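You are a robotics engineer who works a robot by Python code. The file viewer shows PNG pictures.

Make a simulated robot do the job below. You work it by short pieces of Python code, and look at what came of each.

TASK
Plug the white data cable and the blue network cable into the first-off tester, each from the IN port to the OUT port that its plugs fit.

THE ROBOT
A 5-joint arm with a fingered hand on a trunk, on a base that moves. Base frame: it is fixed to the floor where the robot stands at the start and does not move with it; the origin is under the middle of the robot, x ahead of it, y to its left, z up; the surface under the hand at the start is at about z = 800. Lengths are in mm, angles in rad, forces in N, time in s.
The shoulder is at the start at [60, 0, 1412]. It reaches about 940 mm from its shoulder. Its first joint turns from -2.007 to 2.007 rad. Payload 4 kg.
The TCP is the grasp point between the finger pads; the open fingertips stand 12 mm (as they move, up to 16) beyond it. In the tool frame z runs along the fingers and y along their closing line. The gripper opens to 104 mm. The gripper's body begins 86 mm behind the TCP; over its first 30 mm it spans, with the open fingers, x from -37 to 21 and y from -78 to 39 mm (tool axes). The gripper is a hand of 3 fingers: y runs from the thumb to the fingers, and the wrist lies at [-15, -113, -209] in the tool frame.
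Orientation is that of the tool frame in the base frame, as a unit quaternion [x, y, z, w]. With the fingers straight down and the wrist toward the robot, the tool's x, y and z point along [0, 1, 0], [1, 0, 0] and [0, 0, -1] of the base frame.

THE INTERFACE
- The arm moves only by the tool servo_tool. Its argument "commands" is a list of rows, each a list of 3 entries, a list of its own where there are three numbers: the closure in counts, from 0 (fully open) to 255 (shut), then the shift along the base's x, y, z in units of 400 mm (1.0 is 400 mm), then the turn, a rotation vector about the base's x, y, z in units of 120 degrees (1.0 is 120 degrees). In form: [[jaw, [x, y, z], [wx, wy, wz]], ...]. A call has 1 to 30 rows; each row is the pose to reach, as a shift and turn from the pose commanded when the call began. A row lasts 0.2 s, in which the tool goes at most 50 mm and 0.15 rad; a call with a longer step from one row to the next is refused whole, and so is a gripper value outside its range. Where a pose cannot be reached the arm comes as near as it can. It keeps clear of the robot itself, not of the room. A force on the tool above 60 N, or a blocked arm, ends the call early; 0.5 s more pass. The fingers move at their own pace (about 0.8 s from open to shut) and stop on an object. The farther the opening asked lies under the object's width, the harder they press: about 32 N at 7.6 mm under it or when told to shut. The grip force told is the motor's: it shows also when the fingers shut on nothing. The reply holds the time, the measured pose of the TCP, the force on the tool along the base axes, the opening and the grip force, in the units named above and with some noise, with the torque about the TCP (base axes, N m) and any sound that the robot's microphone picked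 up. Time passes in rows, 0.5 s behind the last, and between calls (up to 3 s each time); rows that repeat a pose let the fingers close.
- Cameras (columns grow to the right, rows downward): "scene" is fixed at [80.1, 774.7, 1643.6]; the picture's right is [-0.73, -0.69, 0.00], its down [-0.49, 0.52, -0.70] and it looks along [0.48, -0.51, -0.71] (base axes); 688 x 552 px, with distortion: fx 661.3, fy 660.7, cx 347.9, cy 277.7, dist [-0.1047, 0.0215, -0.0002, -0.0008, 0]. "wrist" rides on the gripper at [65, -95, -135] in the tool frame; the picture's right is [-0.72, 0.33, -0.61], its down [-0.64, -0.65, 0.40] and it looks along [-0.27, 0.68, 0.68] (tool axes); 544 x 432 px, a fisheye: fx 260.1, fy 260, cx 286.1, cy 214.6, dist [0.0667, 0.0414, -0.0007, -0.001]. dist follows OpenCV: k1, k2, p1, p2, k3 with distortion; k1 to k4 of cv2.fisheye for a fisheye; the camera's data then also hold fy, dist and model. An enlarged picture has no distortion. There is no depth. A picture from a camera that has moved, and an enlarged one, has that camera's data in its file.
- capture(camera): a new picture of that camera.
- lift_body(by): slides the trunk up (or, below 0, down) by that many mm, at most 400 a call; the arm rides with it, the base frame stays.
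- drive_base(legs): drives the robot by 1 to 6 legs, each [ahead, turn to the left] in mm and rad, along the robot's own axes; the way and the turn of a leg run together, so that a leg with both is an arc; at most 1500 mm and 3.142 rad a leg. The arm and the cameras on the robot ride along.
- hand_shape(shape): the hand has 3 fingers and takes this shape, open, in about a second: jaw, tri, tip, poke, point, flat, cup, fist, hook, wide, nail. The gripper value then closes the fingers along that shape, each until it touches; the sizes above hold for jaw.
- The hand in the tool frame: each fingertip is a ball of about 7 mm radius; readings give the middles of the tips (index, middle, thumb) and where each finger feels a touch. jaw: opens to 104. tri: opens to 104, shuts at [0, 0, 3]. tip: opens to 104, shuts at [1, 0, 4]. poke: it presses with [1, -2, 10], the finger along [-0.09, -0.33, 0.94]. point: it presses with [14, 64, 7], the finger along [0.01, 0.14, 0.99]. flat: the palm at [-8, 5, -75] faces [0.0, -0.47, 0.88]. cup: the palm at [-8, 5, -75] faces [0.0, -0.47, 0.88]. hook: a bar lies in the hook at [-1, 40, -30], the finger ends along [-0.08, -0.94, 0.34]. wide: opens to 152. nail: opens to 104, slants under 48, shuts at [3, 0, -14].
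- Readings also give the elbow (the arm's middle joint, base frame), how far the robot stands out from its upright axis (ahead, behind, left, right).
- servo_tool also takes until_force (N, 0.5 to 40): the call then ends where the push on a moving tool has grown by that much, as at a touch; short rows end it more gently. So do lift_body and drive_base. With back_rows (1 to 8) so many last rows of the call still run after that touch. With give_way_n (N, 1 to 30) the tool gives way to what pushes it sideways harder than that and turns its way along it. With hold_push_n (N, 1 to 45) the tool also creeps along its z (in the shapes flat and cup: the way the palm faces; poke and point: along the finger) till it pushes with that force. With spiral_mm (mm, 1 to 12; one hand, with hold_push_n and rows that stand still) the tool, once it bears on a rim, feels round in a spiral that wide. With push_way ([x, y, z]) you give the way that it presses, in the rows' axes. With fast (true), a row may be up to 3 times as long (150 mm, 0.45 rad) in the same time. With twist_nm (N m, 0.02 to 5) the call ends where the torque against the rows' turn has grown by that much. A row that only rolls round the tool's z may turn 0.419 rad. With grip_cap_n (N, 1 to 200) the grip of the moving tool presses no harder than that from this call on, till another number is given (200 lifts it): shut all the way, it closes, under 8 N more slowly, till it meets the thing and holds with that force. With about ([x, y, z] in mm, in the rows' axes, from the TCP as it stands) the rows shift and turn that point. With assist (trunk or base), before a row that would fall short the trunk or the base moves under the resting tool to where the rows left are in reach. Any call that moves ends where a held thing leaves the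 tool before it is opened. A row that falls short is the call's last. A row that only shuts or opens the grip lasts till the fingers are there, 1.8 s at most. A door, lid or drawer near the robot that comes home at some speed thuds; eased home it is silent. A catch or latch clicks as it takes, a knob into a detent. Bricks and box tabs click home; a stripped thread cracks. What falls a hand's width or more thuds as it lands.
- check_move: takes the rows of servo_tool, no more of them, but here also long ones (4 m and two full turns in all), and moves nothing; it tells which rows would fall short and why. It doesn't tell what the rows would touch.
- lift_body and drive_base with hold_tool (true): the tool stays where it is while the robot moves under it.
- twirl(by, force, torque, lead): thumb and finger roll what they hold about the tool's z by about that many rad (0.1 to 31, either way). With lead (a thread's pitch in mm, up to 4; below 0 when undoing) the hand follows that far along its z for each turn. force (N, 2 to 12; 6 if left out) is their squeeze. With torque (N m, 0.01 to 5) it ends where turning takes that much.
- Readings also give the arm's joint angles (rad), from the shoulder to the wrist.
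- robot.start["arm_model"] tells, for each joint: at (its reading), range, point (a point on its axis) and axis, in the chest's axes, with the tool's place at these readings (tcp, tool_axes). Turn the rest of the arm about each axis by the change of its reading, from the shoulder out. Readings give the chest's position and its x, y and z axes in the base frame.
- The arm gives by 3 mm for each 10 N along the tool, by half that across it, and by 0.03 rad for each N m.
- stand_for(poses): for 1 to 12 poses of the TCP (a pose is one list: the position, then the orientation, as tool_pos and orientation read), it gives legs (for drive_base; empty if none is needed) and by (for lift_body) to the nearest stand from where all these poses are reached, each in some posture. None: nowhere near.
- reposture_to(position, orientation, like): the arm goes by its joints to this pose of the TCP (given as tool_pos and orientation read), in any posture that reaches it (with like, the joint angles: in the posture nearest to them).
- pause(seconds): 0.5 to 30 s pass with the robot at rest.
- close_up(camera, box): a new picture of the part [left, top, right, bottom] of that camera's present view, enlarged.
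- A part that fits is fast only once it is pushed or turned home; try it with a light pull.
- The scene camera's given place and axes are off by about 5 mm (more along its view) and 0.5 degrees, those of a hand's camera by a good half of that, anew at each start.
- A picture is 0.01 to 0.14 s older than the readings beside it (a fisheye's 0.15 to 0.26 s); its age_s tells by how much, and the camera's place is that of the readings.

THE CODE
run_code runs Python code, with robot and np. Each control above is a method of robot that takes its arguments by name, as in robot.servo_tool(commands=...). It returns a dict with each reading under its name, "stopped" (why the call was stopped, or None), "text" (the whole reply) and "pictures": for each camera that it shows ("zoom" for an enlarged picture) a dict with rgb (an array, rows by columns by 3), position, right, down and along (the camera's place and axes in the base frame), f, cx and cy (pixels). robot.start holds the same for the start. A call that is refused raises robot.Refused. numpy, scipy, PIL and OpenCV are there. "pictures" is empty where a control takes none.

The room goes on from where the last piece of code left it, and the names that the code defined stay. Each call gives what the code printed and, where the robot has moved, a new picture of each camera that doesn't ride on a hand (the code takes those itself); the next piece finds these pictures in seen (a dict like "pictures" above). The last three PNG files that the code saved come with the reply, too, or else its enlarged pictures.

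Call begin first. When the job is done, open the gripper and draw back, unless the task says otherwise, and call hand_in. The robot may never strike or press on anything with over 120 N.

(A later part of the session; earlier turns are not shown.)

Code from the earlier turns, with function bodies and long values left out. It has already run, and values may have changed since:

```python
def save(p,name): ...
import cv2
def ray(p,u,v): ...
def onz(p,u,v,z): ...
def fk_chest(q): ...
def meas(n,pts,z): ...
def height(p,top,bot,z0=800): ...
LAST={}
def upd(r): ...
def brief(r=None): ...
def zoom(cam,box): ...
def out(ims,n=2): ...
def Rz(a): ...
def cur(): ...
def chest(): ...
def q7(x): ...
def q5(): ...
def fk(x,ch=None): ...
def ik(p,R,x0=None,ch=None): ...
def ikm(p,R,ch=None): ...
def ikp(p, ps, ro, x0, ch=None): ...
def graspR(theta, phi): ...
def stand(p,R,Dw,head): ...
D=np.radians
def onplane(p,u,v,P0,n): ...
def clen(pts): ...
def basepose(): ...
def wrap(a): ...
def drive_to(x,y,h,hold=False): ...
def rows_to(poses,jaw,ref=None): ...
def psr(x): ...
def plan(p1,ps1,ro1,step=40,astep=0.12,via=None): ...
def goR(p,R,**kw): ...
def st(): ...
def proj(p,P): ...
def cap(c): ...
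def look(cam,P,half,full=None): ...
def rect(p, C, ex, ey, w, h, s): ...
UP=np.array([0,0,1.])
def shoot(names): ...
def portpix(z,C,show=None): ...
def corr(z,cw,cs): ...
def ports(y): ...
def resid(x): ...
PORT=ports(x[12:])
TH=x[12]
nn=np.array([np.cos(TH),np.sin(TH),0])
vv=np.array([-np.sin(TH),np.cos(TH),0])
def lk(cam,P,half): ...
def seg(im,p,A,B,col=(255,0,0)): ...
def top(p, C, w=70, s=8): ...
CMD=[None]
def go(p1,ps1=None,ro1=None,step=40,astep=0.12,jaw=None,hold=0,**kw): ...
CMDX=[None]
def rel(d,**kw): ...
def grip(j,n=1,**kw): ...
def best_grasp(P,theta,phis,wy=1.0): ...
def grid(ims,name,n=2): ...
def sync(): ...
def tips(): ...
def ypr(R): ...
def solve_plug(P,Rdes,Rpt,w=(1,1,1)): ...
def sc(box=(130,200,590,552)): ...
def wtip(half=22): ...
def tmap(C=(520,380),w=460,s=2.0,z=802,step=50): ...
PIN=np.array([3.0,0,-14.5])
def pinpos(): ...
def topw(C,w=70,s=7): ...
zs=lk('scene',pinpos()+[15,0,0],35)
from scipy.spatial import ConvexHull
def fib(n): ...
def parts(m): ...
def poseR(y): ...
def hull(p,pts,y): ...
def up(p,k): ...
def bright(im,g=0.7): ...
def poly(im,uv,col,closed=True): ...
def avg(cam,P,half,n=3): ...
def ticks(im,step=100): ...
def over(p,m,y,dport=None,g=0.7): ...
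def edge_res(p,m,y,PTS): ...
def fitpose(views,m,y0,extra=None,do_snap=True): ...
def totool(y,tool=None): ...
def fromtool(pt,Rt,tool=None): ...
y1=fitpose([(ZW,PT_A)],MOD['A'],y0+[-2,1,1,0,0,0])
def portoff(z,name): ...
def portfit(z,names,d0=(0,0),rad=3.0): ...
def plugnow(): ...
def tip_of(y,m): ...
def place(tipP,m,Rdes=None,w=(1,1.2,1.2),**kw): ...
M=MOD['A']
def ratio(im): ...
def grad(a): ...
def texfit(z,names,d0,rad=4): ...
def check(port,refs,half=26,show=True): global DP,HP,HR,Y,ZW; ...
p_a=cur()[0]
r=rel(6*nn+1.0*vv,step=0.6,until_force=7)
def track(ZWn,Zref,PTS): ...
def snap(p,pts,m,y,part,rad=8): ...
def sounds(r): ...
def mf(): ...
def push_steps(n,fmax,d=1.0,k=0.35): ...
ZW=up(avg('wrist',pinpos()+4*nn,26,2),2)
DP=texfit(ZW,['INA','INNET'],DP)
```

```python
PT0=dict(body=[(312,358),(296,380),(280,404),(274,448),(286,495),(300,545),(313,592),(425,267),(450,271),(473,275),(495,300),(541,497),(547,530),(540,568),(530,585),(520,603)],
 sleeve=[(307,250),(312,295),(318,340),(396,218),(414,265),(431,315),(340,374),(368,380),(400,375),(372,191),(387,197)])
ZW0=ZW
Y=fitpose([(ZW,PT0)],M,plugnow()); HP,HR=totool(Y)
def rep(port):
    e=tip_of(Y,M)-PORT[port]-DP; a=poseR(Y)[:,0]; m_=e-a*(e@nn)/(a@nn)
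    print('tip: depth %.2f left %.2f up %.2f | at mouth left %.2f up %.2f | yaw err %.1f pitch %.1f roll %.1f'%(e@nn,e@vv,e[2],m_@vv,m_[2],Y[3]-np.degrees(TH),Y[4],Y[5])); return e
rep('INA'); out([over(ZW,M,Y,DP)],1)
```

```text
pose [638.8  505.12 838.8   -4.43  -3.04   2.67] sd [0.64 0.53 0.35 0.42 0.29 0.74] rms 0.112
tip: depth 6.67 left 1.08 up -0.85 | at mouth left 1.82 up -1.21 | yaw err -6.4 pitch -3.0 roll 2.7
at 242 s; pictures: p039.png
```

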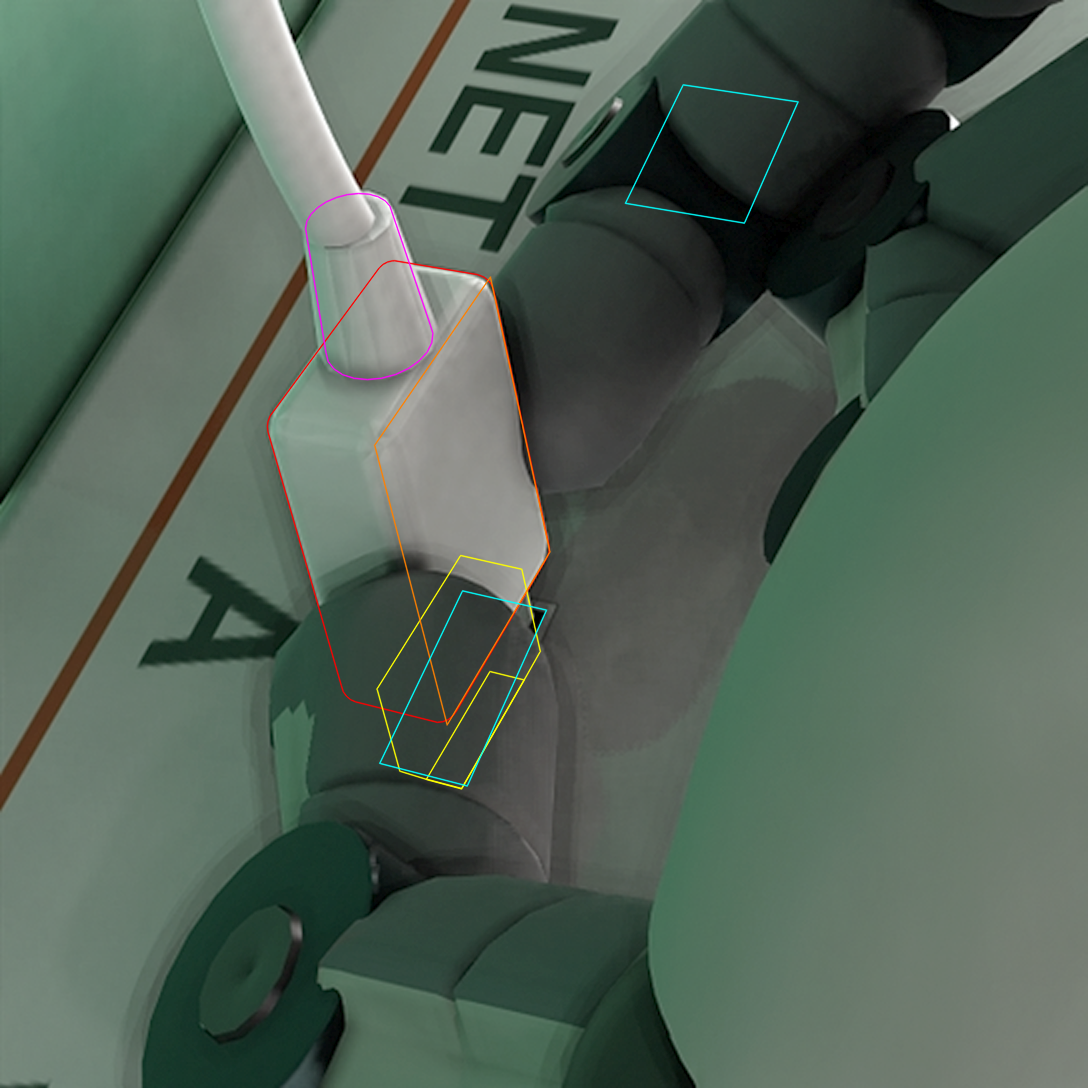

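```python
def rigid_pts(z,y,m,spec):
    o={}
    for k,P in spec.items(): o[k]=proj(z,P@poseR(y).T+y[:3])
    return o
def make_spec(z,y,m,PTS):
    # model-frame points on the outline
    o={}
    for k,v in PTS.items():
        P=parts(m)[k]; uv=proj(z,P@poseR(y).T+y[:3]); H=ConvexHull(uv); L=[]
        for q in np.array(v,float):
            i=np.argmax(H.equations[:,:2]@q+H.equations[:,2]); a,b=H.simplices[i]; t=np.clip((q-uv[a])@(uv[b]-uv[a])/np.sum((uv[b]-uv[a])**2),0,1); L.append(P[a]+t*(P[b]-P[a]))
        o[k]=np.array(L)
    return o
def gmag(z,s):
    g=cv2.GaussianBlur(np.log(z['rgb'].astype(np.float32)+10),(0,0),s)
    return np.sqrt(sum(cv2.Sobel(g[...,c],cv2.CV_32F,1,0)**2+cv2.Sobel(g[...,c],cv2.CV_32F,0,1)**2 for c in range(3)))
def patchtrack(Zn,Zr,PTS,rad=45,hs=22):
    # follow the plug between wrist pictures with an affine fit on its own pixels
    k=Zn['f']/Zr['f']; A0=np.array([[k,0,Zn['cx']-k*Zr['cx']],[0,k,Zn['cy']-k*Zr['cy']]],np.float32)
    allp=np.vstack([np.array(v,float) for v in PTS.values()])
    mask=np.zeros(Zr['rgb'].shape[:2],np.uint8)
    for v in PTS.values(): cv2.fillConvexPoly(mask,cv2.convexHull(np.array(v,np.int32)),1)
    mask=cv2.dilate(mask,np.ones((15,15)))
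    Tn=cv2.warpAffine(Zn['rgb'],A0,Zr['rgb'].shape[1::-1],flags=cv2.INTER_LINEAR|cv2.WARP_INVERSE_MAP)
    A=np.eye(2,3,dtype=np.float32)
    for s in [8,4,2]:
        a=cv2.GaussianBlur(Zr['rgb'][...,0].astype(np.float32),(0,0),s); b=cv2.GaussianBlur(Tn[...,0].astype(np.float32),(0,0),s)
        try: _,A=cv2.findTransformECC(b,a,A,cv2.MOTION_AFFINE if s<8 else cv2.MOTION_EUCLIDEAN,(3,60,1e-5),mask,1)
        except cv2.error: print('ecc failed')
    Ai=cv2.invertAffineTransform(A); o={}
    for kk,v in PTS.items():
        q=np.array(v,float)@Ai[:,:2].T+Ai[:,2]; o[kk]=q@A0[:,:2].T+A0[:,2]
    return o
def check(port,refs,half=26,show=True):
    global HP,HR,DP,ZW,Y
    ZW=up(avg('wrist',pinpos()+4*nn,half,2),2)
    Y=fitpose([(ZW,patchtrack(ZW,ZW0,PT0))],M,plugnow()); HP,HR=totool(Y)
    DP=texfit(ZW,refs,DP); e=rep(port)
    if show: out([over(ZW,M,Y,DP)],1)
    return e
def fr():
    F=mf(); print('F along %.1f left %.1f up %.1f'%(-F@nn,F@vv,F[2]),'pos',LAST['tool_pos'],'grip',LAST['finger_gap'],LAST['finger_force'],LAST['fingertips'][0],LAST['fingertips'][2]); return F
rel(-2*nn); fr()
grip(255,2,grip_cap_n=8); fr()
for k in range(3):
    rel(-1.2*vv+0.3*UP); fr()
e=check('INA',['INA','INNET'])
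```

```text
F along 6.0 left 1.4 up 1.1 pos [649.0, 503.9, 834.9] grip 8.9 30.1 [3.7, 12.4, -13.0] [2.5, -14.7, -15.1]
F along 4.3 left 0.7 up 0.5 pos [649.0, 503.9, 834.6] grip 9.8 8.4 [3.7, 12.4, -13.0] [3.3, -15.2, -15.2]
F along 1.4 left 3.3 up -1.4 pos [648.1, 504.3, 835.1] grip 9.7 7.5 [3.7, 12.4, -13.0] [1.5, -15.5, -14.5]
F along 2.1 left 5.1 up -2.0 pos [647.9, 504.0, 835.4] grip 9.7 7.9 [3.7, 12.4, -13.0] [1.5, -15.5, -14.5]
F along 2.3 left 5.9 up -1.8 pos [647.5, 502.2, 836.0] grip 9.8 8.0 [3.7, 12.4, -13.0] [1.5, -15.5, -14.5]
pose [639.06 504.42 840.91  -0.37  -0.98   1.61] sd [0.58 0.48 0.31 0.41 0.28 0.67] rms 0.104
 tex ['INA', 'INNET'] dv 0.65 dz 1.80 score 5069
tip: depth 7.04 left 1.30 up -0.96 | at mouth left 1.59 up -1.08 | yaw err -2.3 pitch -1.0 roll 1.6
at 247 s; pictures: scene, p040.png
```

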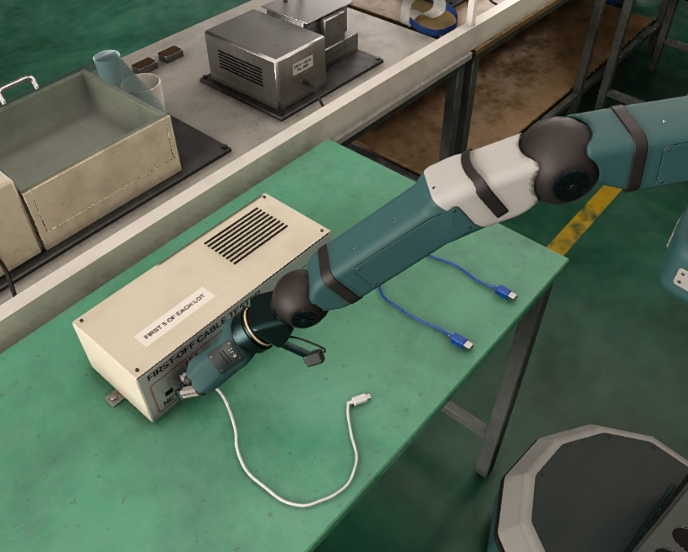

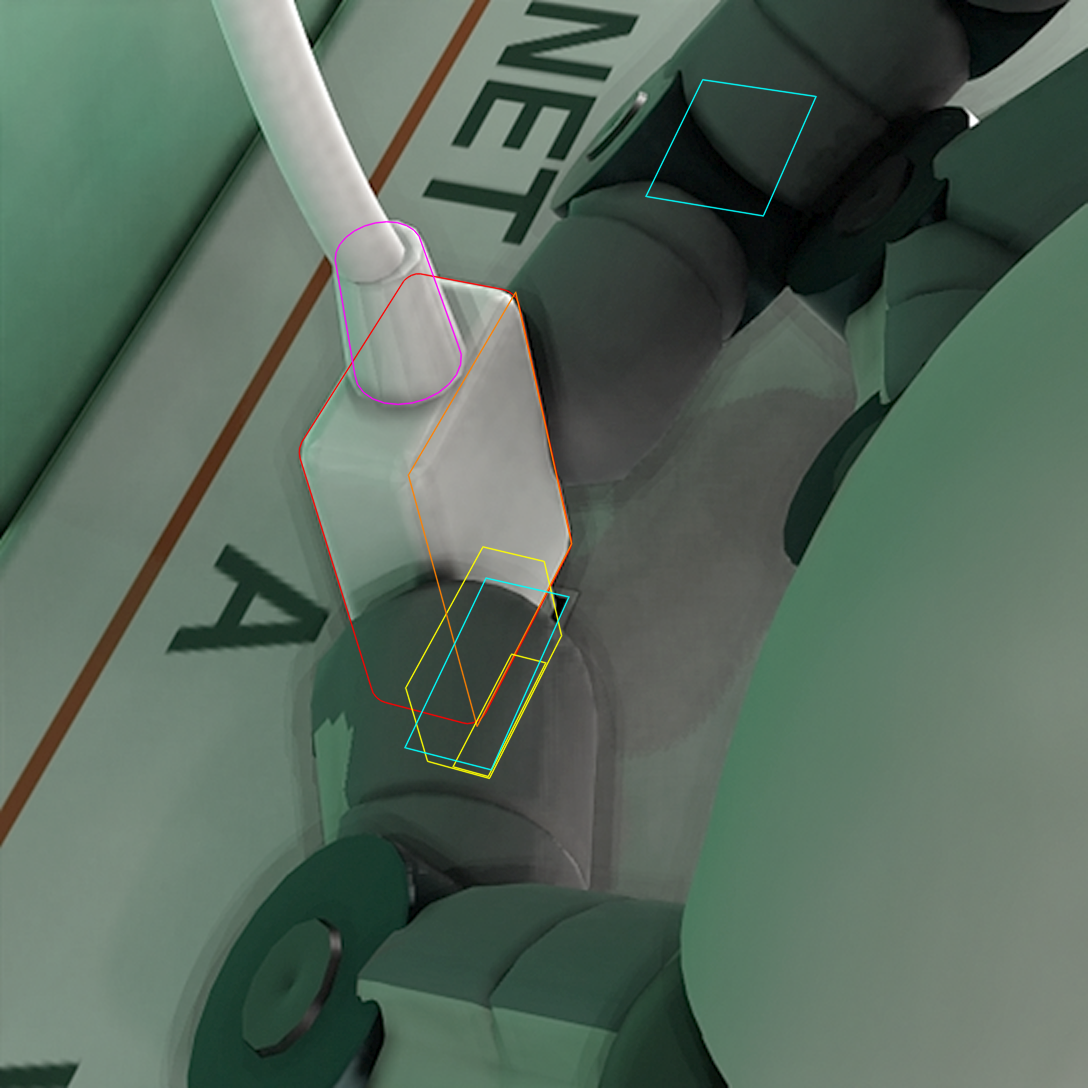

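```python
grip(255,1,grip_cap_n=16)
push_steps(7,9,d=1.0,k=0.2)
e=check('INA',['INA','INNET'])
```

```text
0 F along -0.5 left 3.7 up 1.3 pos [649.4, 501.8, 837.1] gap 8.9 15.6 [6.1, 10.7, -13.9] [2.2, -14.6, -15.7] [True, False, True]
1 F along -0.1 left 3.7 up 0.1 pos [649.5, 501.9, 837.4] gap 8.9 16.1 [6.1, 10.7, -13.9] [3.1, -14.4, -15.0] [True, False, True]
2 F along -0.9 left -0.1 up 2.9 pos [649.8, 502.2, 836.9] gap 9.3 15.9 [8.1, 11.1, -13.4] [3.2, -14.7, -14.7] [True, False, True]
3 F along 1.4 left -1.8 up 1.6 pos [649.9, 502.5, 837.1] gap 9.3 16.2 [8.1, 11.1, -13.4] [3.9, -14.4, -15.5] [True, False, True]
4 F along 3.2 left 0.2 up 0.1 pos [649.9, 502.5, 838.6] gap 9.4 16.1 [8.1, 11.1, -13.4] [4.5, -15.3, -13.8] [True, False, True]
5 F along 4.5 left 0.6 up 0.9 pos [651.9, 502.1, 838.7] gap 9.4 15.8 [8.1, 11.1, -13.4] [5.5, -15.1, -14.7] [True, False, True]
6 F along 5.8 left -1.8 up 1.7 pos [652.0, 502.3, 838.6] gap 9.4 15.7 [8.1, 11.1, -13.4] [5.5, -15.1, -14.7] [True, False, True]
pose [640.74 504.14 837.62   4.47  -6.92   0.71] sd [0.58 0.46 0.34 0.39 0.33 0.81] rms 0.151
 tex ['INA', 'INNET'] dv 0.48 dz 1.53 score 2823
tip: depth 8.55 left 2.93 up -1.75 | at mouth left 2.56 up -2.79 | yaw err 2.5 pitch -6.9 roll 0.7
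at 258 s; pictures: scene, p041.png
```

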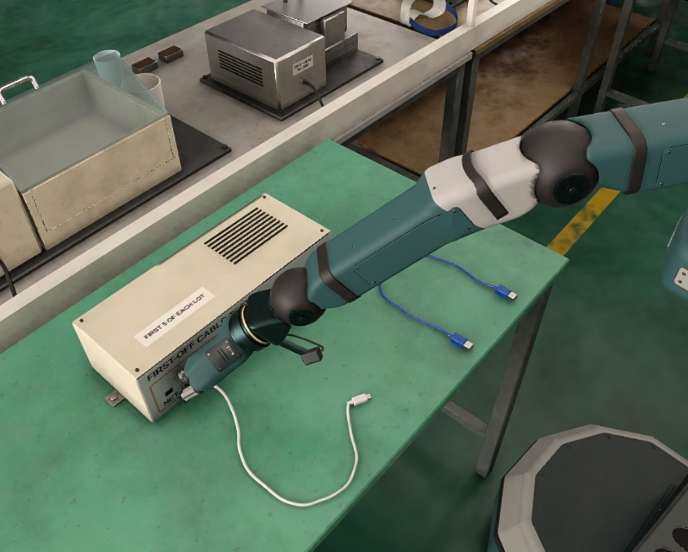

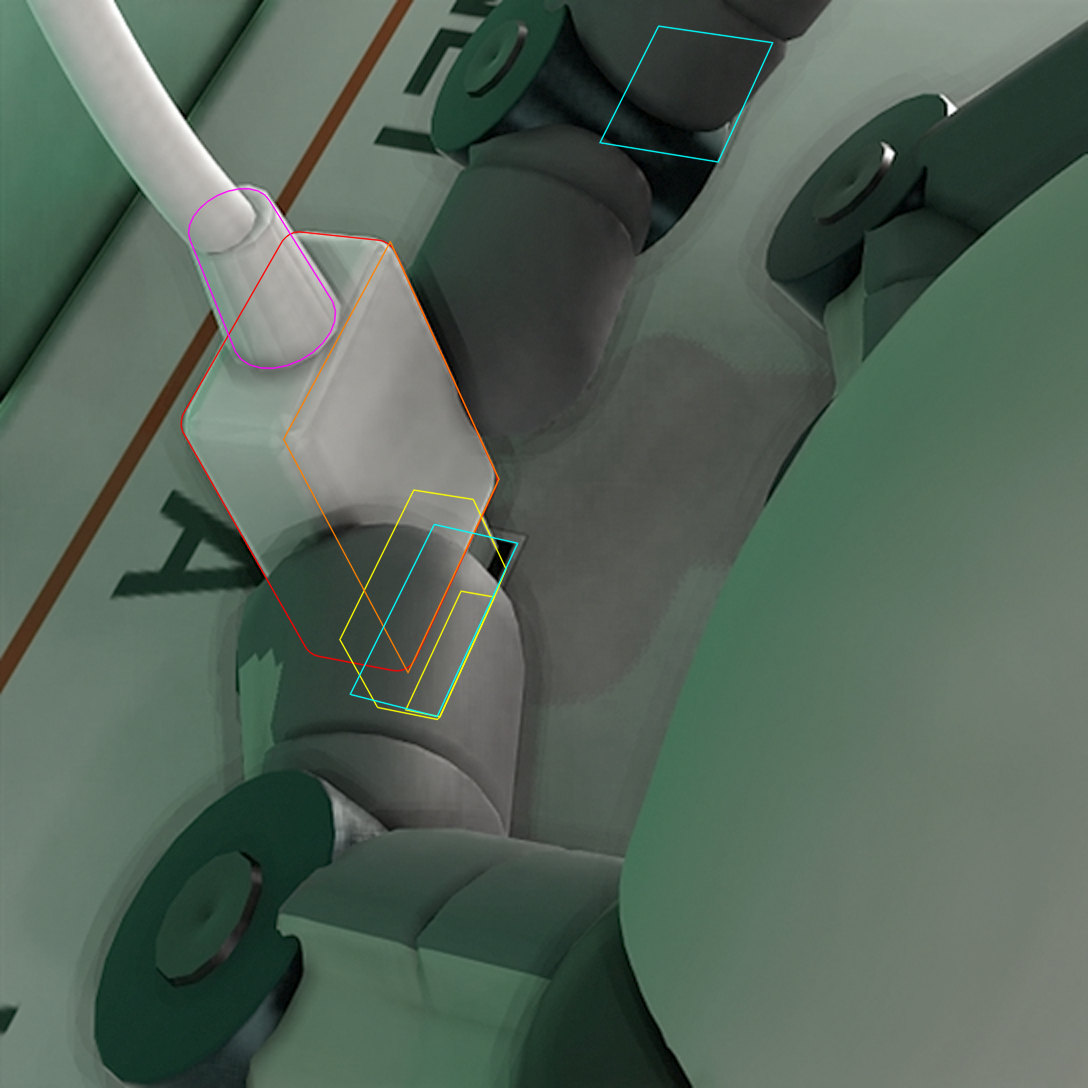

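```python
rel(-2.5*nn); fr()
dps=texfit(zs,['INA'],np.zeros(3))
Z2=up(zs,2); o=over(Z2,M,y1,dps,g=0.55)
out([bright(Z2['rgb'],.55)[50:750,100:800],o[50:750,100:800]])
```

```text
F along 5.0 left 0.5 up 1.0 pos [652.3, 504.9, 838.8] grip 9.5 15.8 [3.2, 10.6, -12.3] [5.5, -15.1, -14.7]
 tex ['INA'] dv 0.45 dz 0.27 score 2093
at 259 s; pictures: scene, p042.png
```

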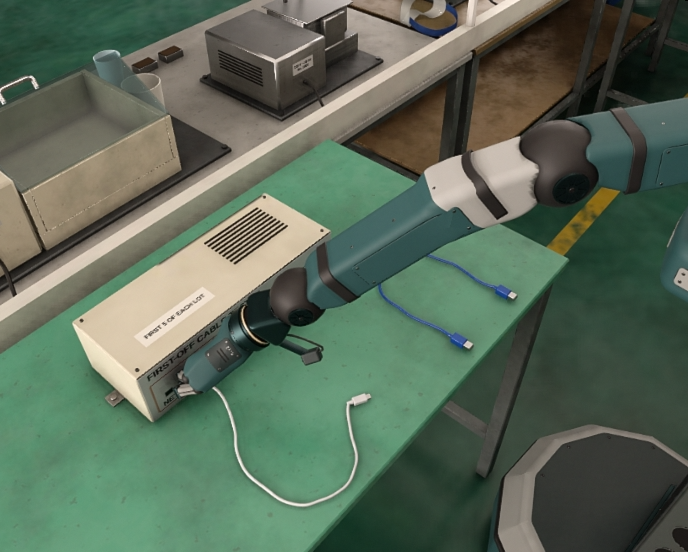

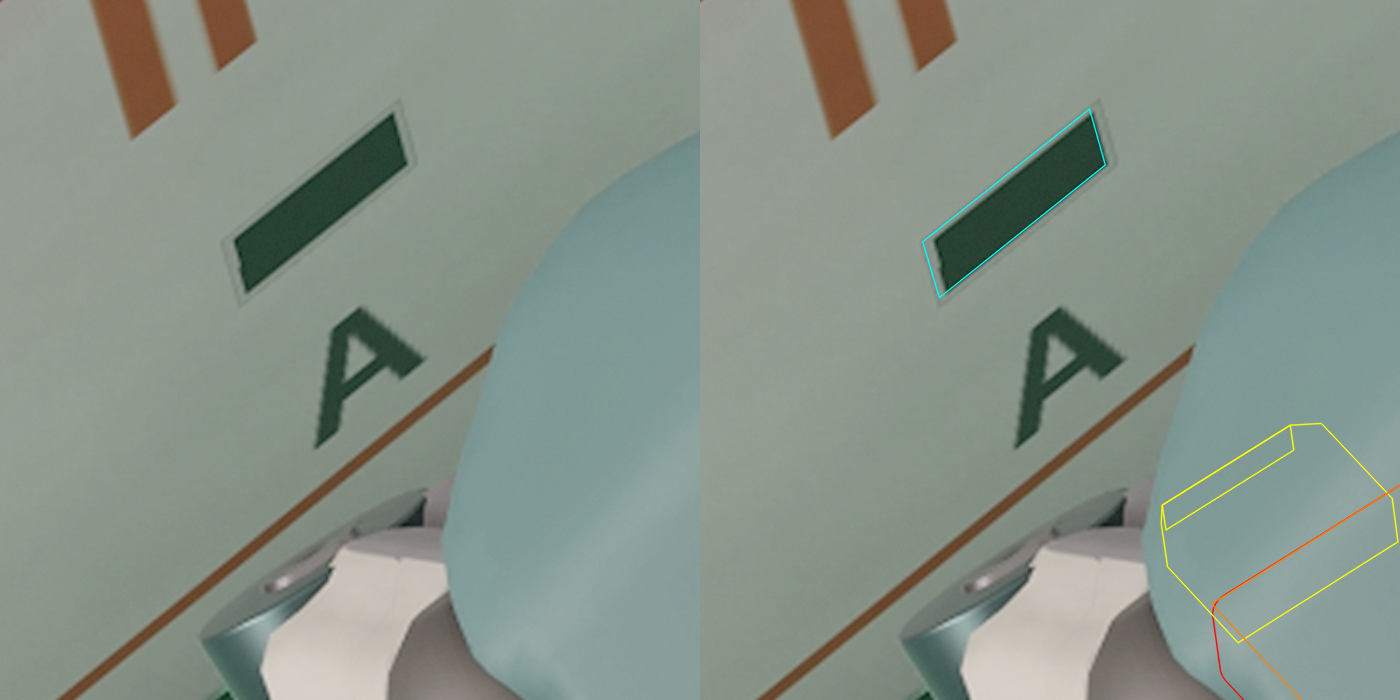

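```python
for k in range(5):
    rel(-2.5*nn); fr()
e=check('INA',['INA','INNET'])
```

```text
F along -0.7 left 2.4 up 1.9 pos [651.0, 501.5, 837.3] grip 8.6 15.9 [5.3, 10.8, -13.0] [4.8, -14.7, -13.9]
F along -3.1 left 2.7 up 0.0 pos [649.5, 502.2, 838.4] grip 7.9 16.4 [2.8, 11.3, -12.9] [4.0, -14.7, -13.8]
F along -7.8 left 4.1 up 0.6 pos [648.2, 502.6, 837.2] grip 7.9 16.6 [2.8, 12.1, -12.1] [3.7, -14.3, -12.8]
F along -0.1 left 0.2 up 0.1 pos [644.4, 501.3, 837.3] grip 0.1 0.0 [4.2, 4.0, -14.1] [2.9, -9.0, -15.2]
STOP stopped in row 1: the held thing left the tool; the commanded pose is now the measured one
F along 0.2 left 0.1 up -0.1 pos [644.5, 501.5, 837.1] grip 0.1 16.7 [5.2, 2.8, -14.2] [2.2, -6.8, -14.4]
ecc failed
ecc failed
ecc failed
pose [528.82 419.5  901.28  48.49  -9.05 -37.8 ] sd [ 8.39  3.69  8.74 21.07 10.38 26.79] rms 0.69
 tex ['INA', 'INNET'] dv 1.04 dz 1.54 score 4878
tip: depth -112.91 left -63.90 up 62.69 | at mouth left 55.22 up 88.84 | yaw err 46.5 pitch -9.1 roll -37.8
code35:23: RuntimeWarning: invalid value encountered in cast
  def poly(im,uv,col,closed=True): cv2.polylines(im,[(np.array(uv)*16).astype(np.int32)],closed,col,1,cv2.LINE_AA,4)
at 265 s; pictures: scene, p043.png
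```

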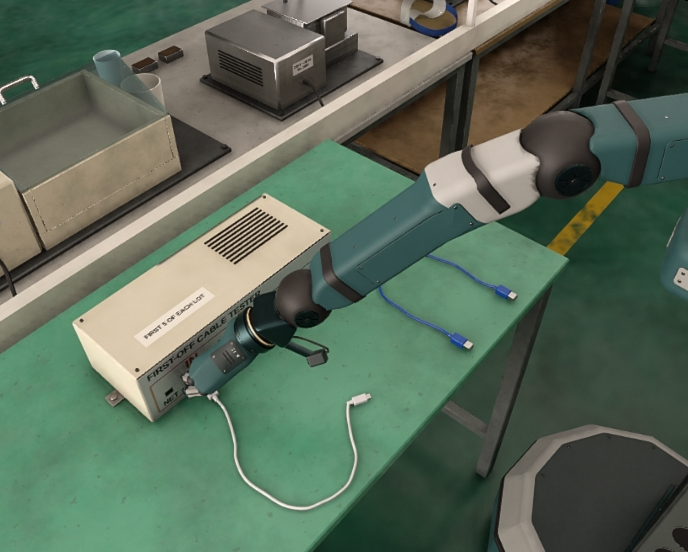

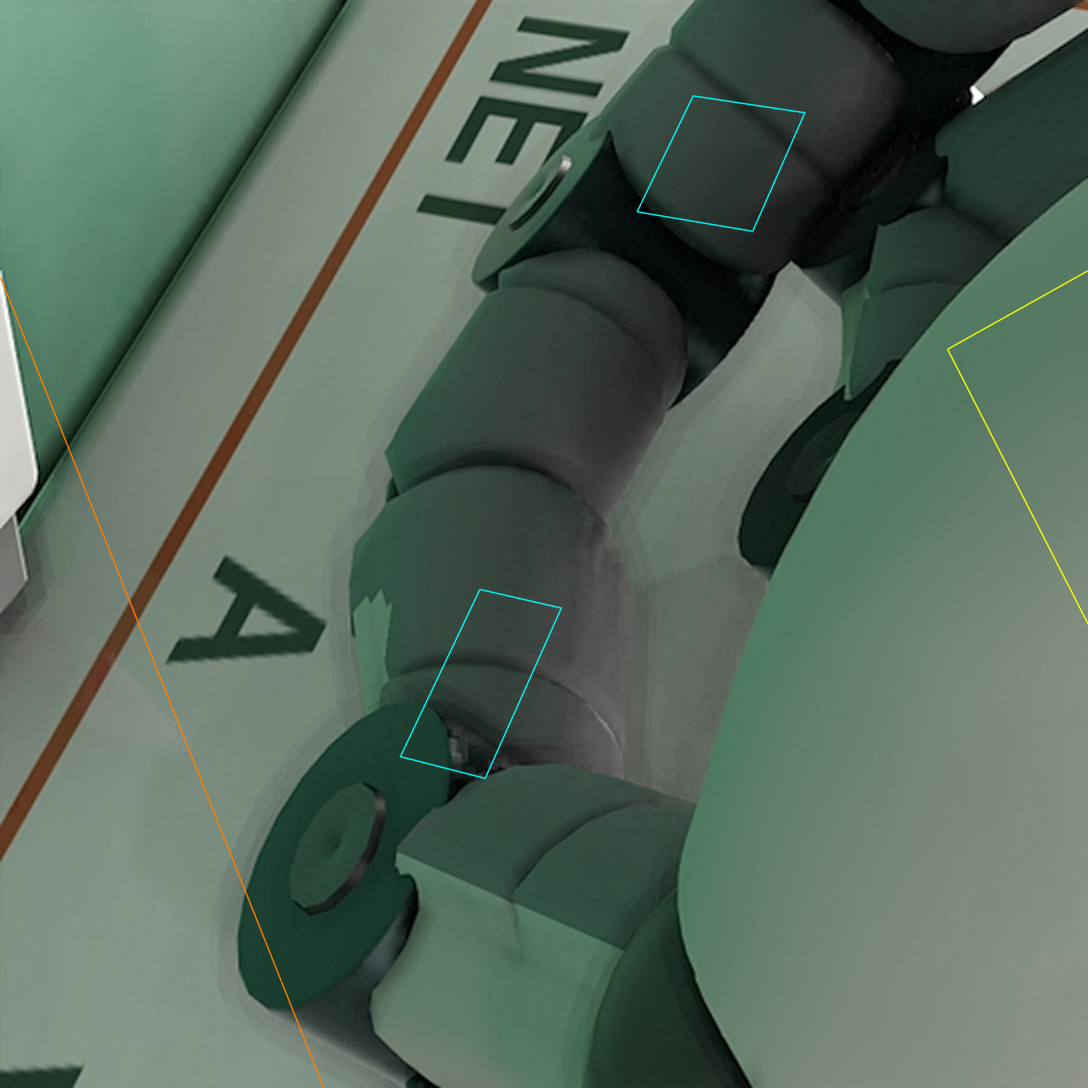

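```python
grip(170,1); rel([-35,0,10],step=10); upd(robot.pause(seconds=.5))
C_=np.array([625,505,808.5]); a=topw(C_)
zp=avg('wrist',PORT['INA'],14,3)
go([520,250,930],2.4,-0.6)
out([a,top(lk('scene',C_,50),C_,70,7),tmap((500,450),380,1.3),bright(zp['rgb'],.4)],2)
```

```text
at 270 s; pictures: scene, p044.png
```

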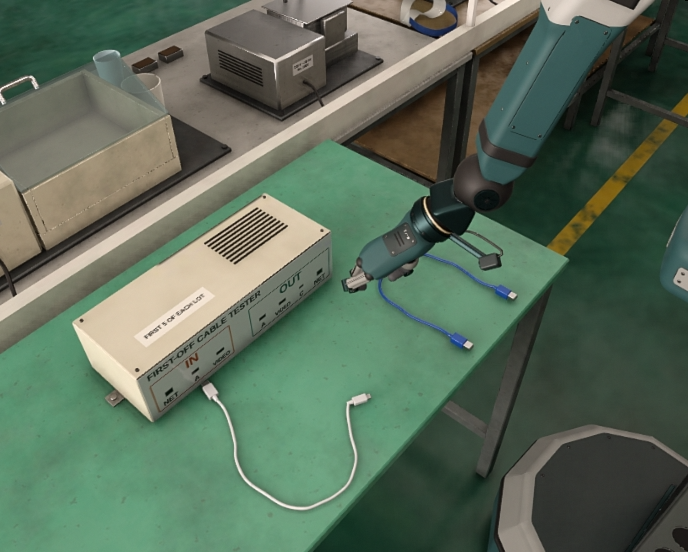

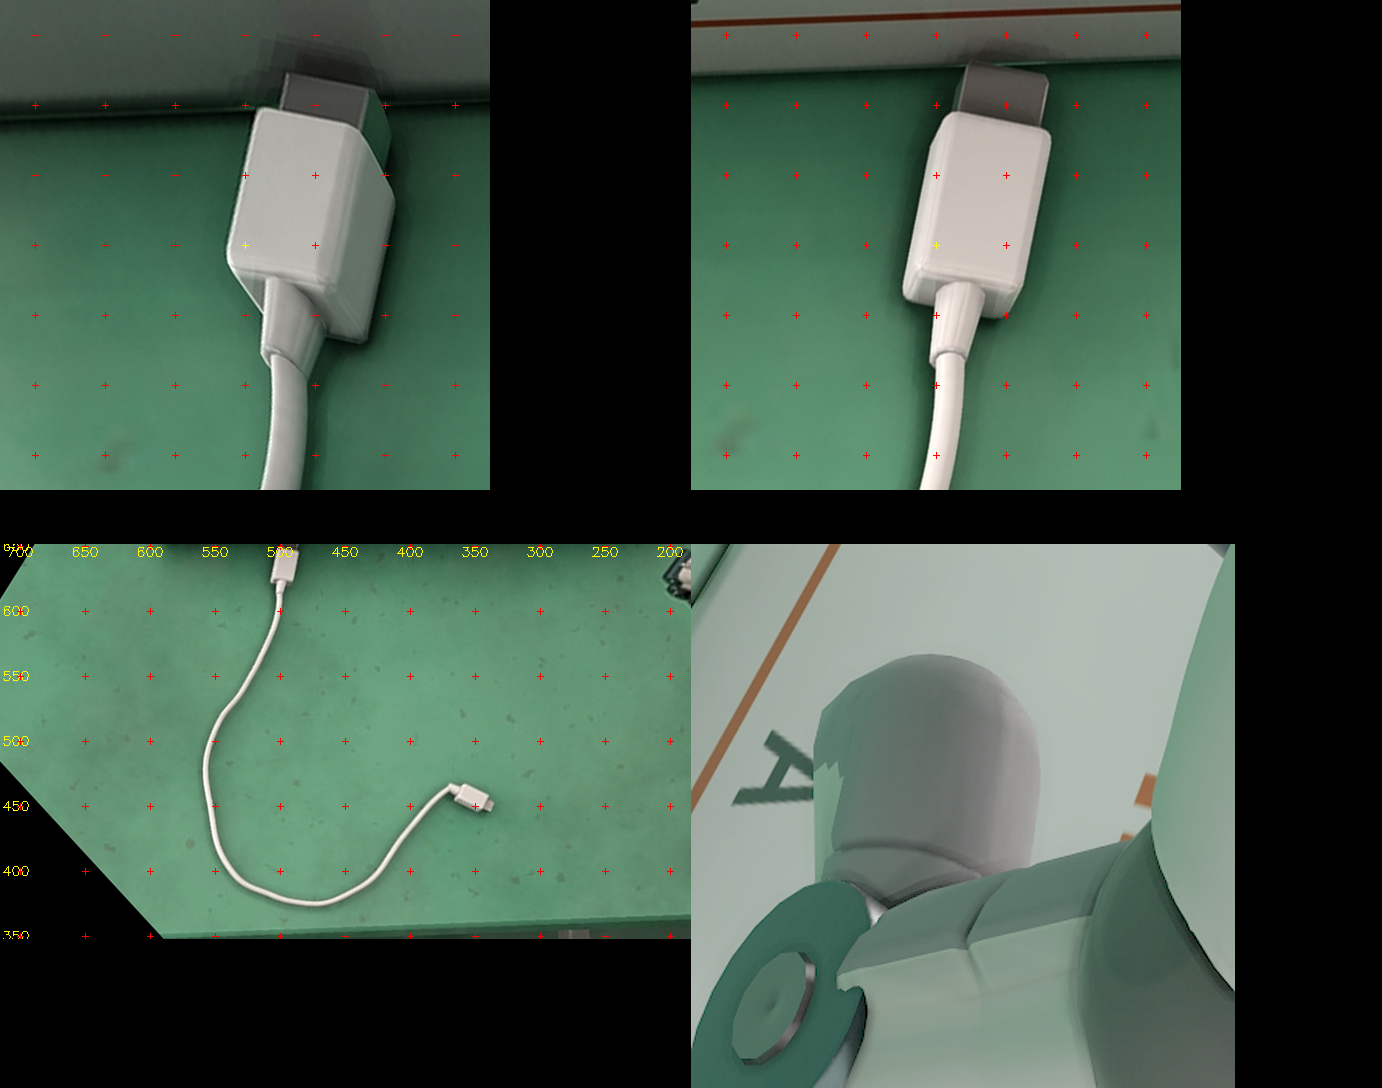

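```python
upd(robot.hand_shape(shape='tip')); grip(240,1)
go([428,580,860],2.3,0.0); sync(); go([428,580,828],2.3,0.0,step=15)
r=rel([0,0,-20],step=1.5,until_force=2); st()
rel([0,0,0.5]); 
rel([-3,-70,0],step=6,until_force=7); st()
rel([0,6,3]); rel([0,0,60],step=20)
go([520,250,930],2.4,-0.6)
C_=np.array([630,495,808.5])
out([top(lk('scene',C_,50),C_,70,7),tmap((500,450),400,1.5)],2)
```

```text
STOP stopped in row 11: the force on the tool changed by as much as was asked; the commanded pose now lies on the row's line, as far along as the tool got
pos [426.9, 579.3, 814.4] q [-1.141  1.403  1.061 -0.166 -0.003] F [-0.6, -1.5, 2.1] T [0.0, 0.03, -0.03] gap 6.0 0.2 chest [47.6, -92.3, 1231.8]
pos [423.7, 508.6, 814.2] q [-1.098  1.265  1.41  -0.38  -0.002] F [0.1, 0.9, 1.5] T [-0.02, -0.01, -0.01] gap 7.6 0.1 chest [47.8, -92.0, 1231.8]
at 287 s; pictures: scene, p045.png
```

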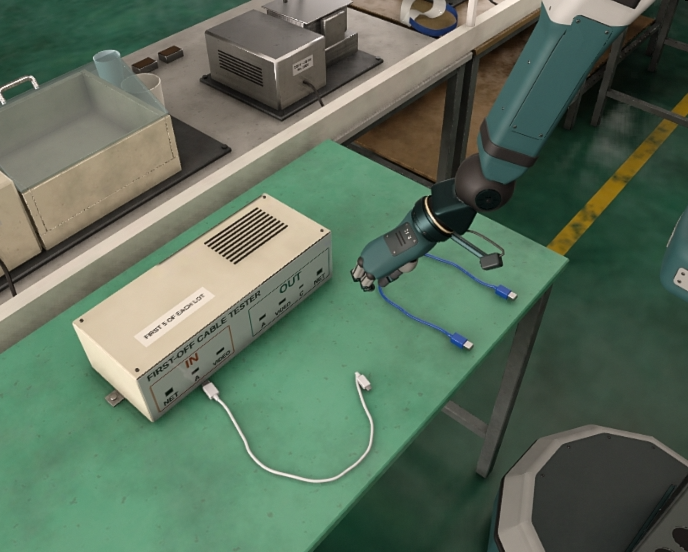

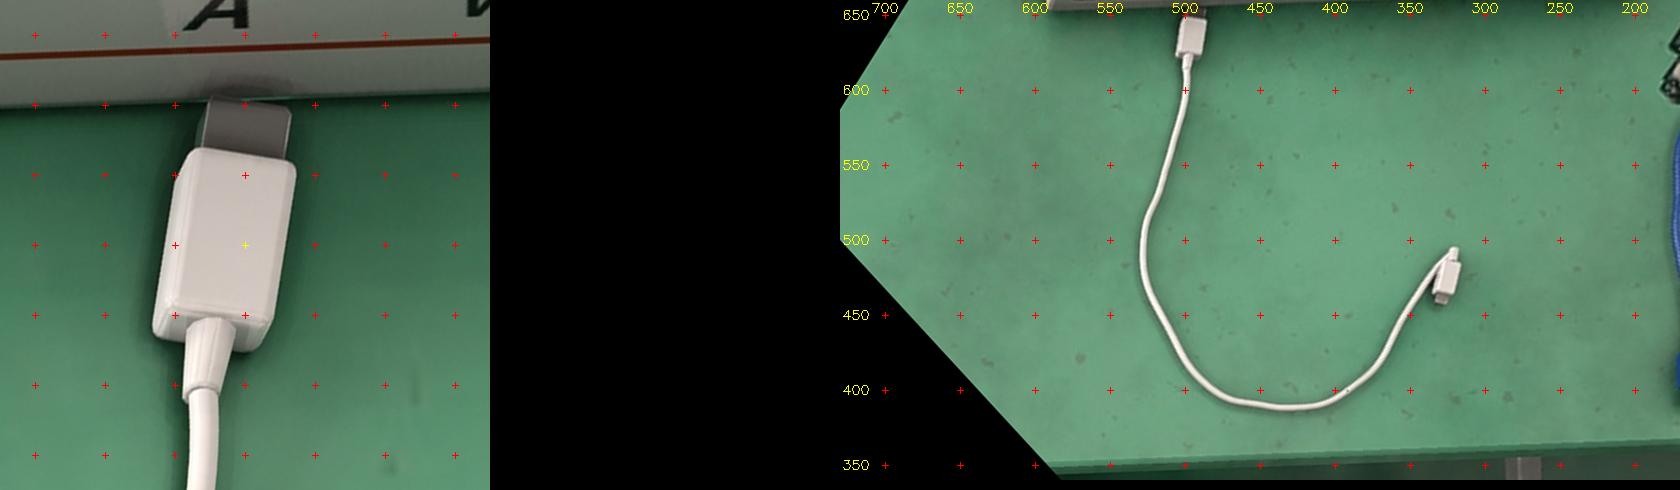

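```python
upd(robot.hand_shape(shape='nail')); grip(165,1,grip_cap_n=8)
R=graspR(TH,D(44)); xi,e,er=ikm(np.array([625,497,808])-R@PIN,R); ps,ro=psr(xi); RI=fk(xi)[1]; print(er)
go(np.array([570,440,880]),ps,ro); sync()
go(np.array([615,495,835])-RI@PIN,ps,ro,step=15); sync()
go(np.array([618,495,814])-RI@PIN,ps,ro,step=8); print(pinpos())
r=rel([0,0,-10],step=1,until_force=2); print(pinpos())
rel([0,0,1.0])
ims=[]
for k in range(2):
    rel([0,-10 if k==0 else -4,0],step=2,until_force=5); upd(robot.pause(seconds=.5)); print(pinpos()); ims.append(topw([630,495,808.5],50,10))
out(ims)
```

```text
[0.14331454 0.16926791 0.29554514]
[618.34754642 494.90089948 812.04504416]
STOP stopped in row 5: the force on the tool changed by as much as was asked; the commanded pose now lies on the row's line, as far along as the tool got
[618.84754642 494.20089948 808.44504416]
[618.93707909 484.50661945 810.5355561 ]
[617.10583545 481.10640692 809.19031796]
at 300 s; pictures: scene, p046.png
```

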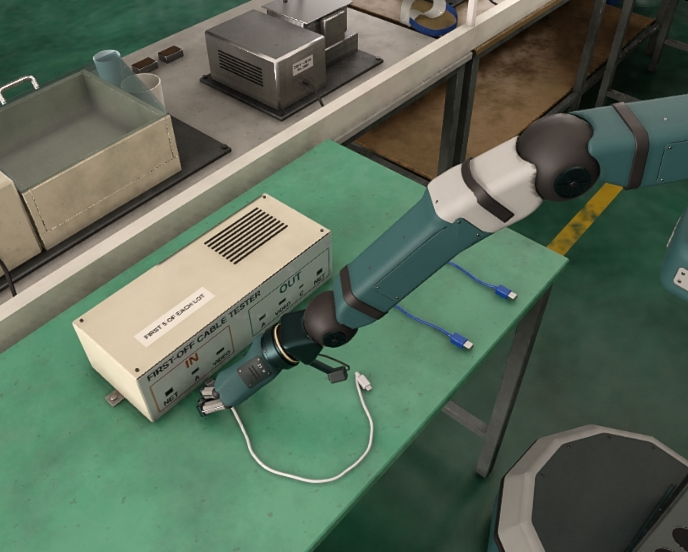

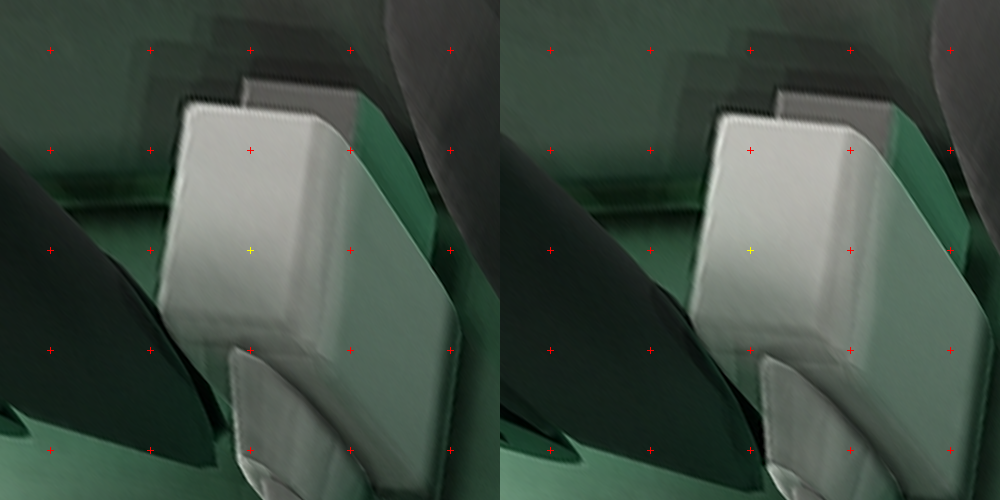

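```python
sync(); rel([0,6,0]); rel([8,3,0]); print(pinpos())
rel([0,48,-0.5],step=3,until_force=6); st(); print(pinpos())
rel([0,-8,0]); rel([-15,-5,35],step=15); upd(robot.pause(seconds=.5))
out([wtip(45),topw([628,525,808.5])])
```

```text
[628.02030909 490.54754163 809.01313867]
Traceback (most recent call last):
  File "code53", line 2, in <module>
    rel([0,48,-0.5],step=3,until_force=6); st(); print(pinpos())
    ~~~^^^^^^^^^^^^^^^^^^^^^^^^^^^^^^^^^^
  File "code11", line 19, in rel
    return go(p,a,b,**kw)
  File "code11", line 5, in go
    P,ref,X=plan(p1,ps1,ro1,step,astep)
            ~~~~^^^^^^^^^^^^^^^^^^^^^^^
  File "code7", line 12, in plan
    if e>0.5 or np.any(x<RNG[JI,0]-.02) or np.any(x>RNG[JI,1]+0.005): raise Exception(f'unreach at {t:.2f} {x.round(2)} {e:.1f}')
                                                                      ^^^^^^^^^^^^^^^^^^^^^^^^^^^^^^^^^^^^^^^^^^^^^^^^^^^^^^^^^^^
Exception: unreach at 0.88 [-0.93  1.86  0.22  0.12 -1.01] 1.5
at 301 s; pictures: scene
```

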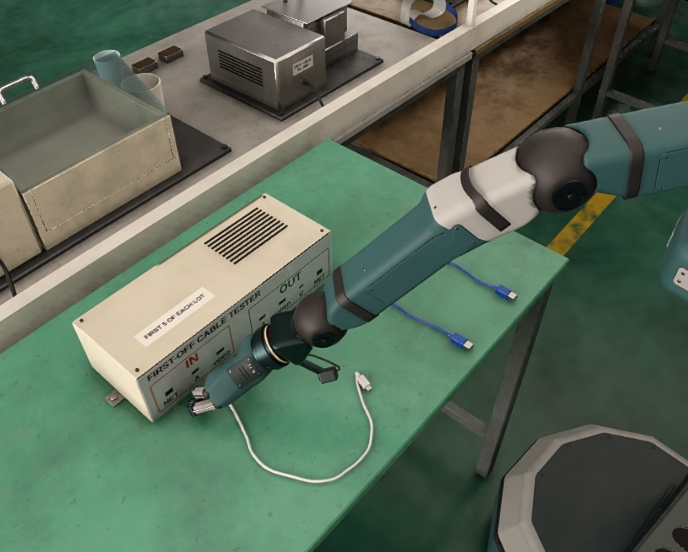

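```python
rel([-20,0,50],step=15)
r=upd(robot.lift_body(by=-130,hold_tool=True)); print(r['stopped']); CMD[0]=None; CMDX[0]=None; st()
go(np.array([618,492,835])-RI@PIN,ps,ro,step=15); sync()
go(np.array([627,492,815])-RI@PIN,ps,ro,step=8); print(pinpos())
r=rel([0,0,-11],step=1,until_force=2); print(pinpos())
rel([0,0,1.0])
rel([-1,48,0],step=3,until_force=6); st(); print(pinpos())
rel([0,-8,0]); rel([-15,-5,35],step=15); upd(robot.pause(seconds=.5))
out([wtip(45),topw([628,525,808.5])])
```

```text
None
pos [619.4, 490.4, 851.1] q [-0.913  1.082  1.248 -0.147 -1.009] F [-0.2, 0.4, 1.0] T [0.01, 0.05, -0.01] gap 36.7 0.0 chest [48.0, -90.1, 1103.0]
[626.48537513 494.57302932 816.45886567]
STOP stopped in row 13: the force on the tool changed by as much as was asked; the commanded pose now lies on the row's line, as far along as the tool got
[626.70629    492.27346241 808.88936839]
pos [639.8, 541.6, 800.6] q [-0.934  1.37   0.808  0.007 -1.005] F [-0.7, 0.1, -0.4] T [-0.01, 0.03, 0.0] gap 36.4 0.0 chest [47.9, -90.1, 1103.1]
[627.66084553 540.72358264 809.03343473]
at 316 s; pictures: scene, p047.png
```

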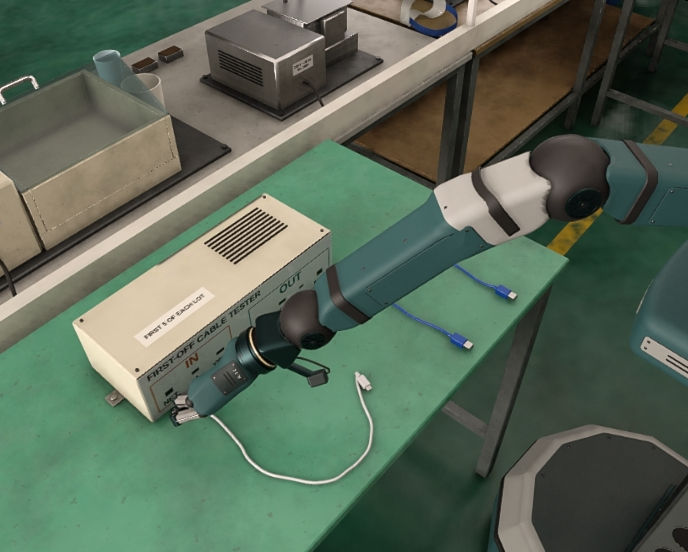

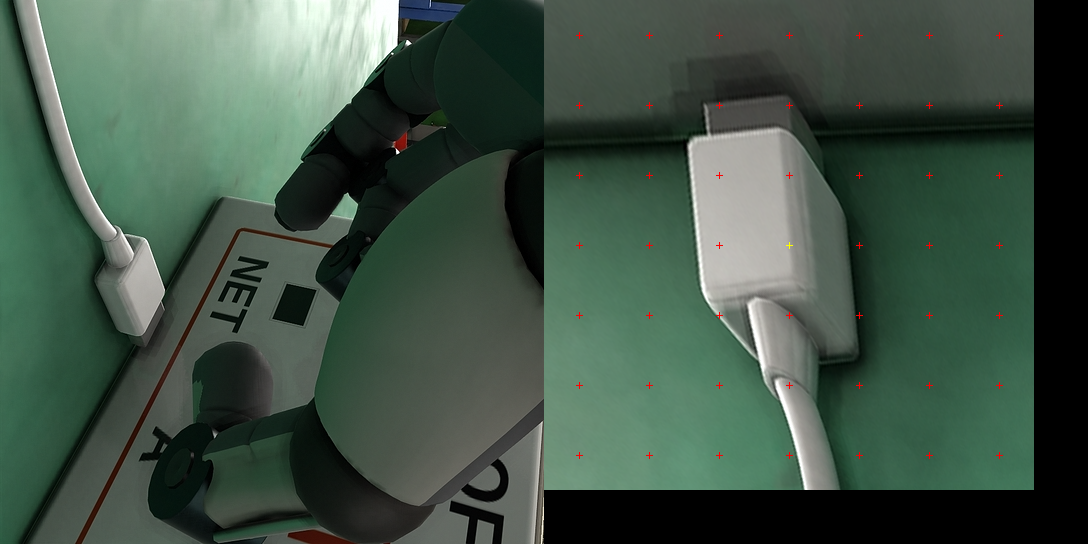

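```python
def pick(PA,yaw,phi,jaw=188,cap=(5,14,30),show=True):
    global ps,ro,RI
    grip(jaw,1)
    R=graspR(D(yaw),D(phi)); xi,e,er=ikm(PA-R@PIN,R); ps,ro=psr(xi); RI=fk(xi)[1]; print('hand ypr',ypr(RI@graspR(0,D(phi)).T),'q',xi.round(2))
    sync(); go(PA+[0,0,20]-RI@PIN,ps,ro,step=10); sync(); go(PA+[0,0,8]-RI@PIN,ps,ro,step=8)
    rel(np.r_[(PA-pinpos())[:2]*0.7,0])
    r=rel([0,0,-12],step=1,until_force=2.5); print(pinpos().round(1)); tips()
    ims=[wtip(25)]
    return ims
def shut(ims,cap=(5,14,30)):
    r=grip(255,3,grip_cap_n=cap[0],hold_push_n=3,push_way=[0,0,-1]); st(); tips(); ims.append(wtip(25))
    for c in cap[1:]: r=grip(255,2,grip_cap_n=c)
    st(); tips(); CMD[0]=None; CMDX[0]=None
    return ims
ims=pick(np.array([628.3,528.5,807.5]),4.8,44.5)
ims=shut(ims)
rel([-4,0,16],step=4); rel([-8,-8,20],step=5); upd(robot.pause(seconds=1)); st(); tips(); print(pinpos())
ZW=up(avg('wrist',pinpos()+4*nn,26,3),2)
out(ims); out([ticks(bright(ZW['rgb']))],1)
```

```text
hand ypr [ 4.2 -0.3 -0.3] q [-0.92  1.34  0.89 -0.05 -1.03]
STOP stopped in row 12: the force on the tool changed by as much as was asked; the commanded pose now lies on the row's line, as far along as the tool got
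[627.7 527.7 807.5]
tips [1.8, 21.0, -13.7] [2.5, -22.0, -14.6] touch [None, None, [7.9, -16.1, -8.5]]
pos [641.5, 528.8, 800.4] q [-0.925  1.333  0.892 -0.051 -1.028] F [0.24, 0.54, 3.57] T [0.04, 0.03, -0.01] gap 11.6 4.9 chest [47.6, -90.5, 1103.1]
tips [3.1, 13.0, -14.5] [3.1, -14.1, -14.9] touch [[4.2, 8.0, -10.5], None, [3.3, -8.3, -13.0]]
pos [641.1, 528.9, 800.7] q [-0.925  1.333  0.894 -0.052 -1.026] F [-0.24, 0.07, 4.62] T [0.07, 0.06, 0.01] gap 10.5 29.6 chest [47.6, -90.5, 1103.1]
tips [4.6, 11.3, -12.9] [2.0, -14.3, -14.8] touch [[1.2, 6.2, -8.5], None, [0.0, -9.6, -9.6]]
pos [627.0, 518.7, 835.3] q [-0.93   1.201  1.059 -0.084 -1.033] F [-0.32, 0.01, -0.25] T [-0.02, 0.01, 0.02] gap 9.6 13.0 chest [47.9, -90.1, 1103.1]
tips [3.7, 11.8, -12.5] [3.1, -14.9, -15.3] touch [[0.4, 7.4, -8.2], None, [1.3, -8.8, -11.0]]
[614.66875034 517.75782187 843.44263975]
at 330 s; pictures: scene, p048.png, p049.png
```

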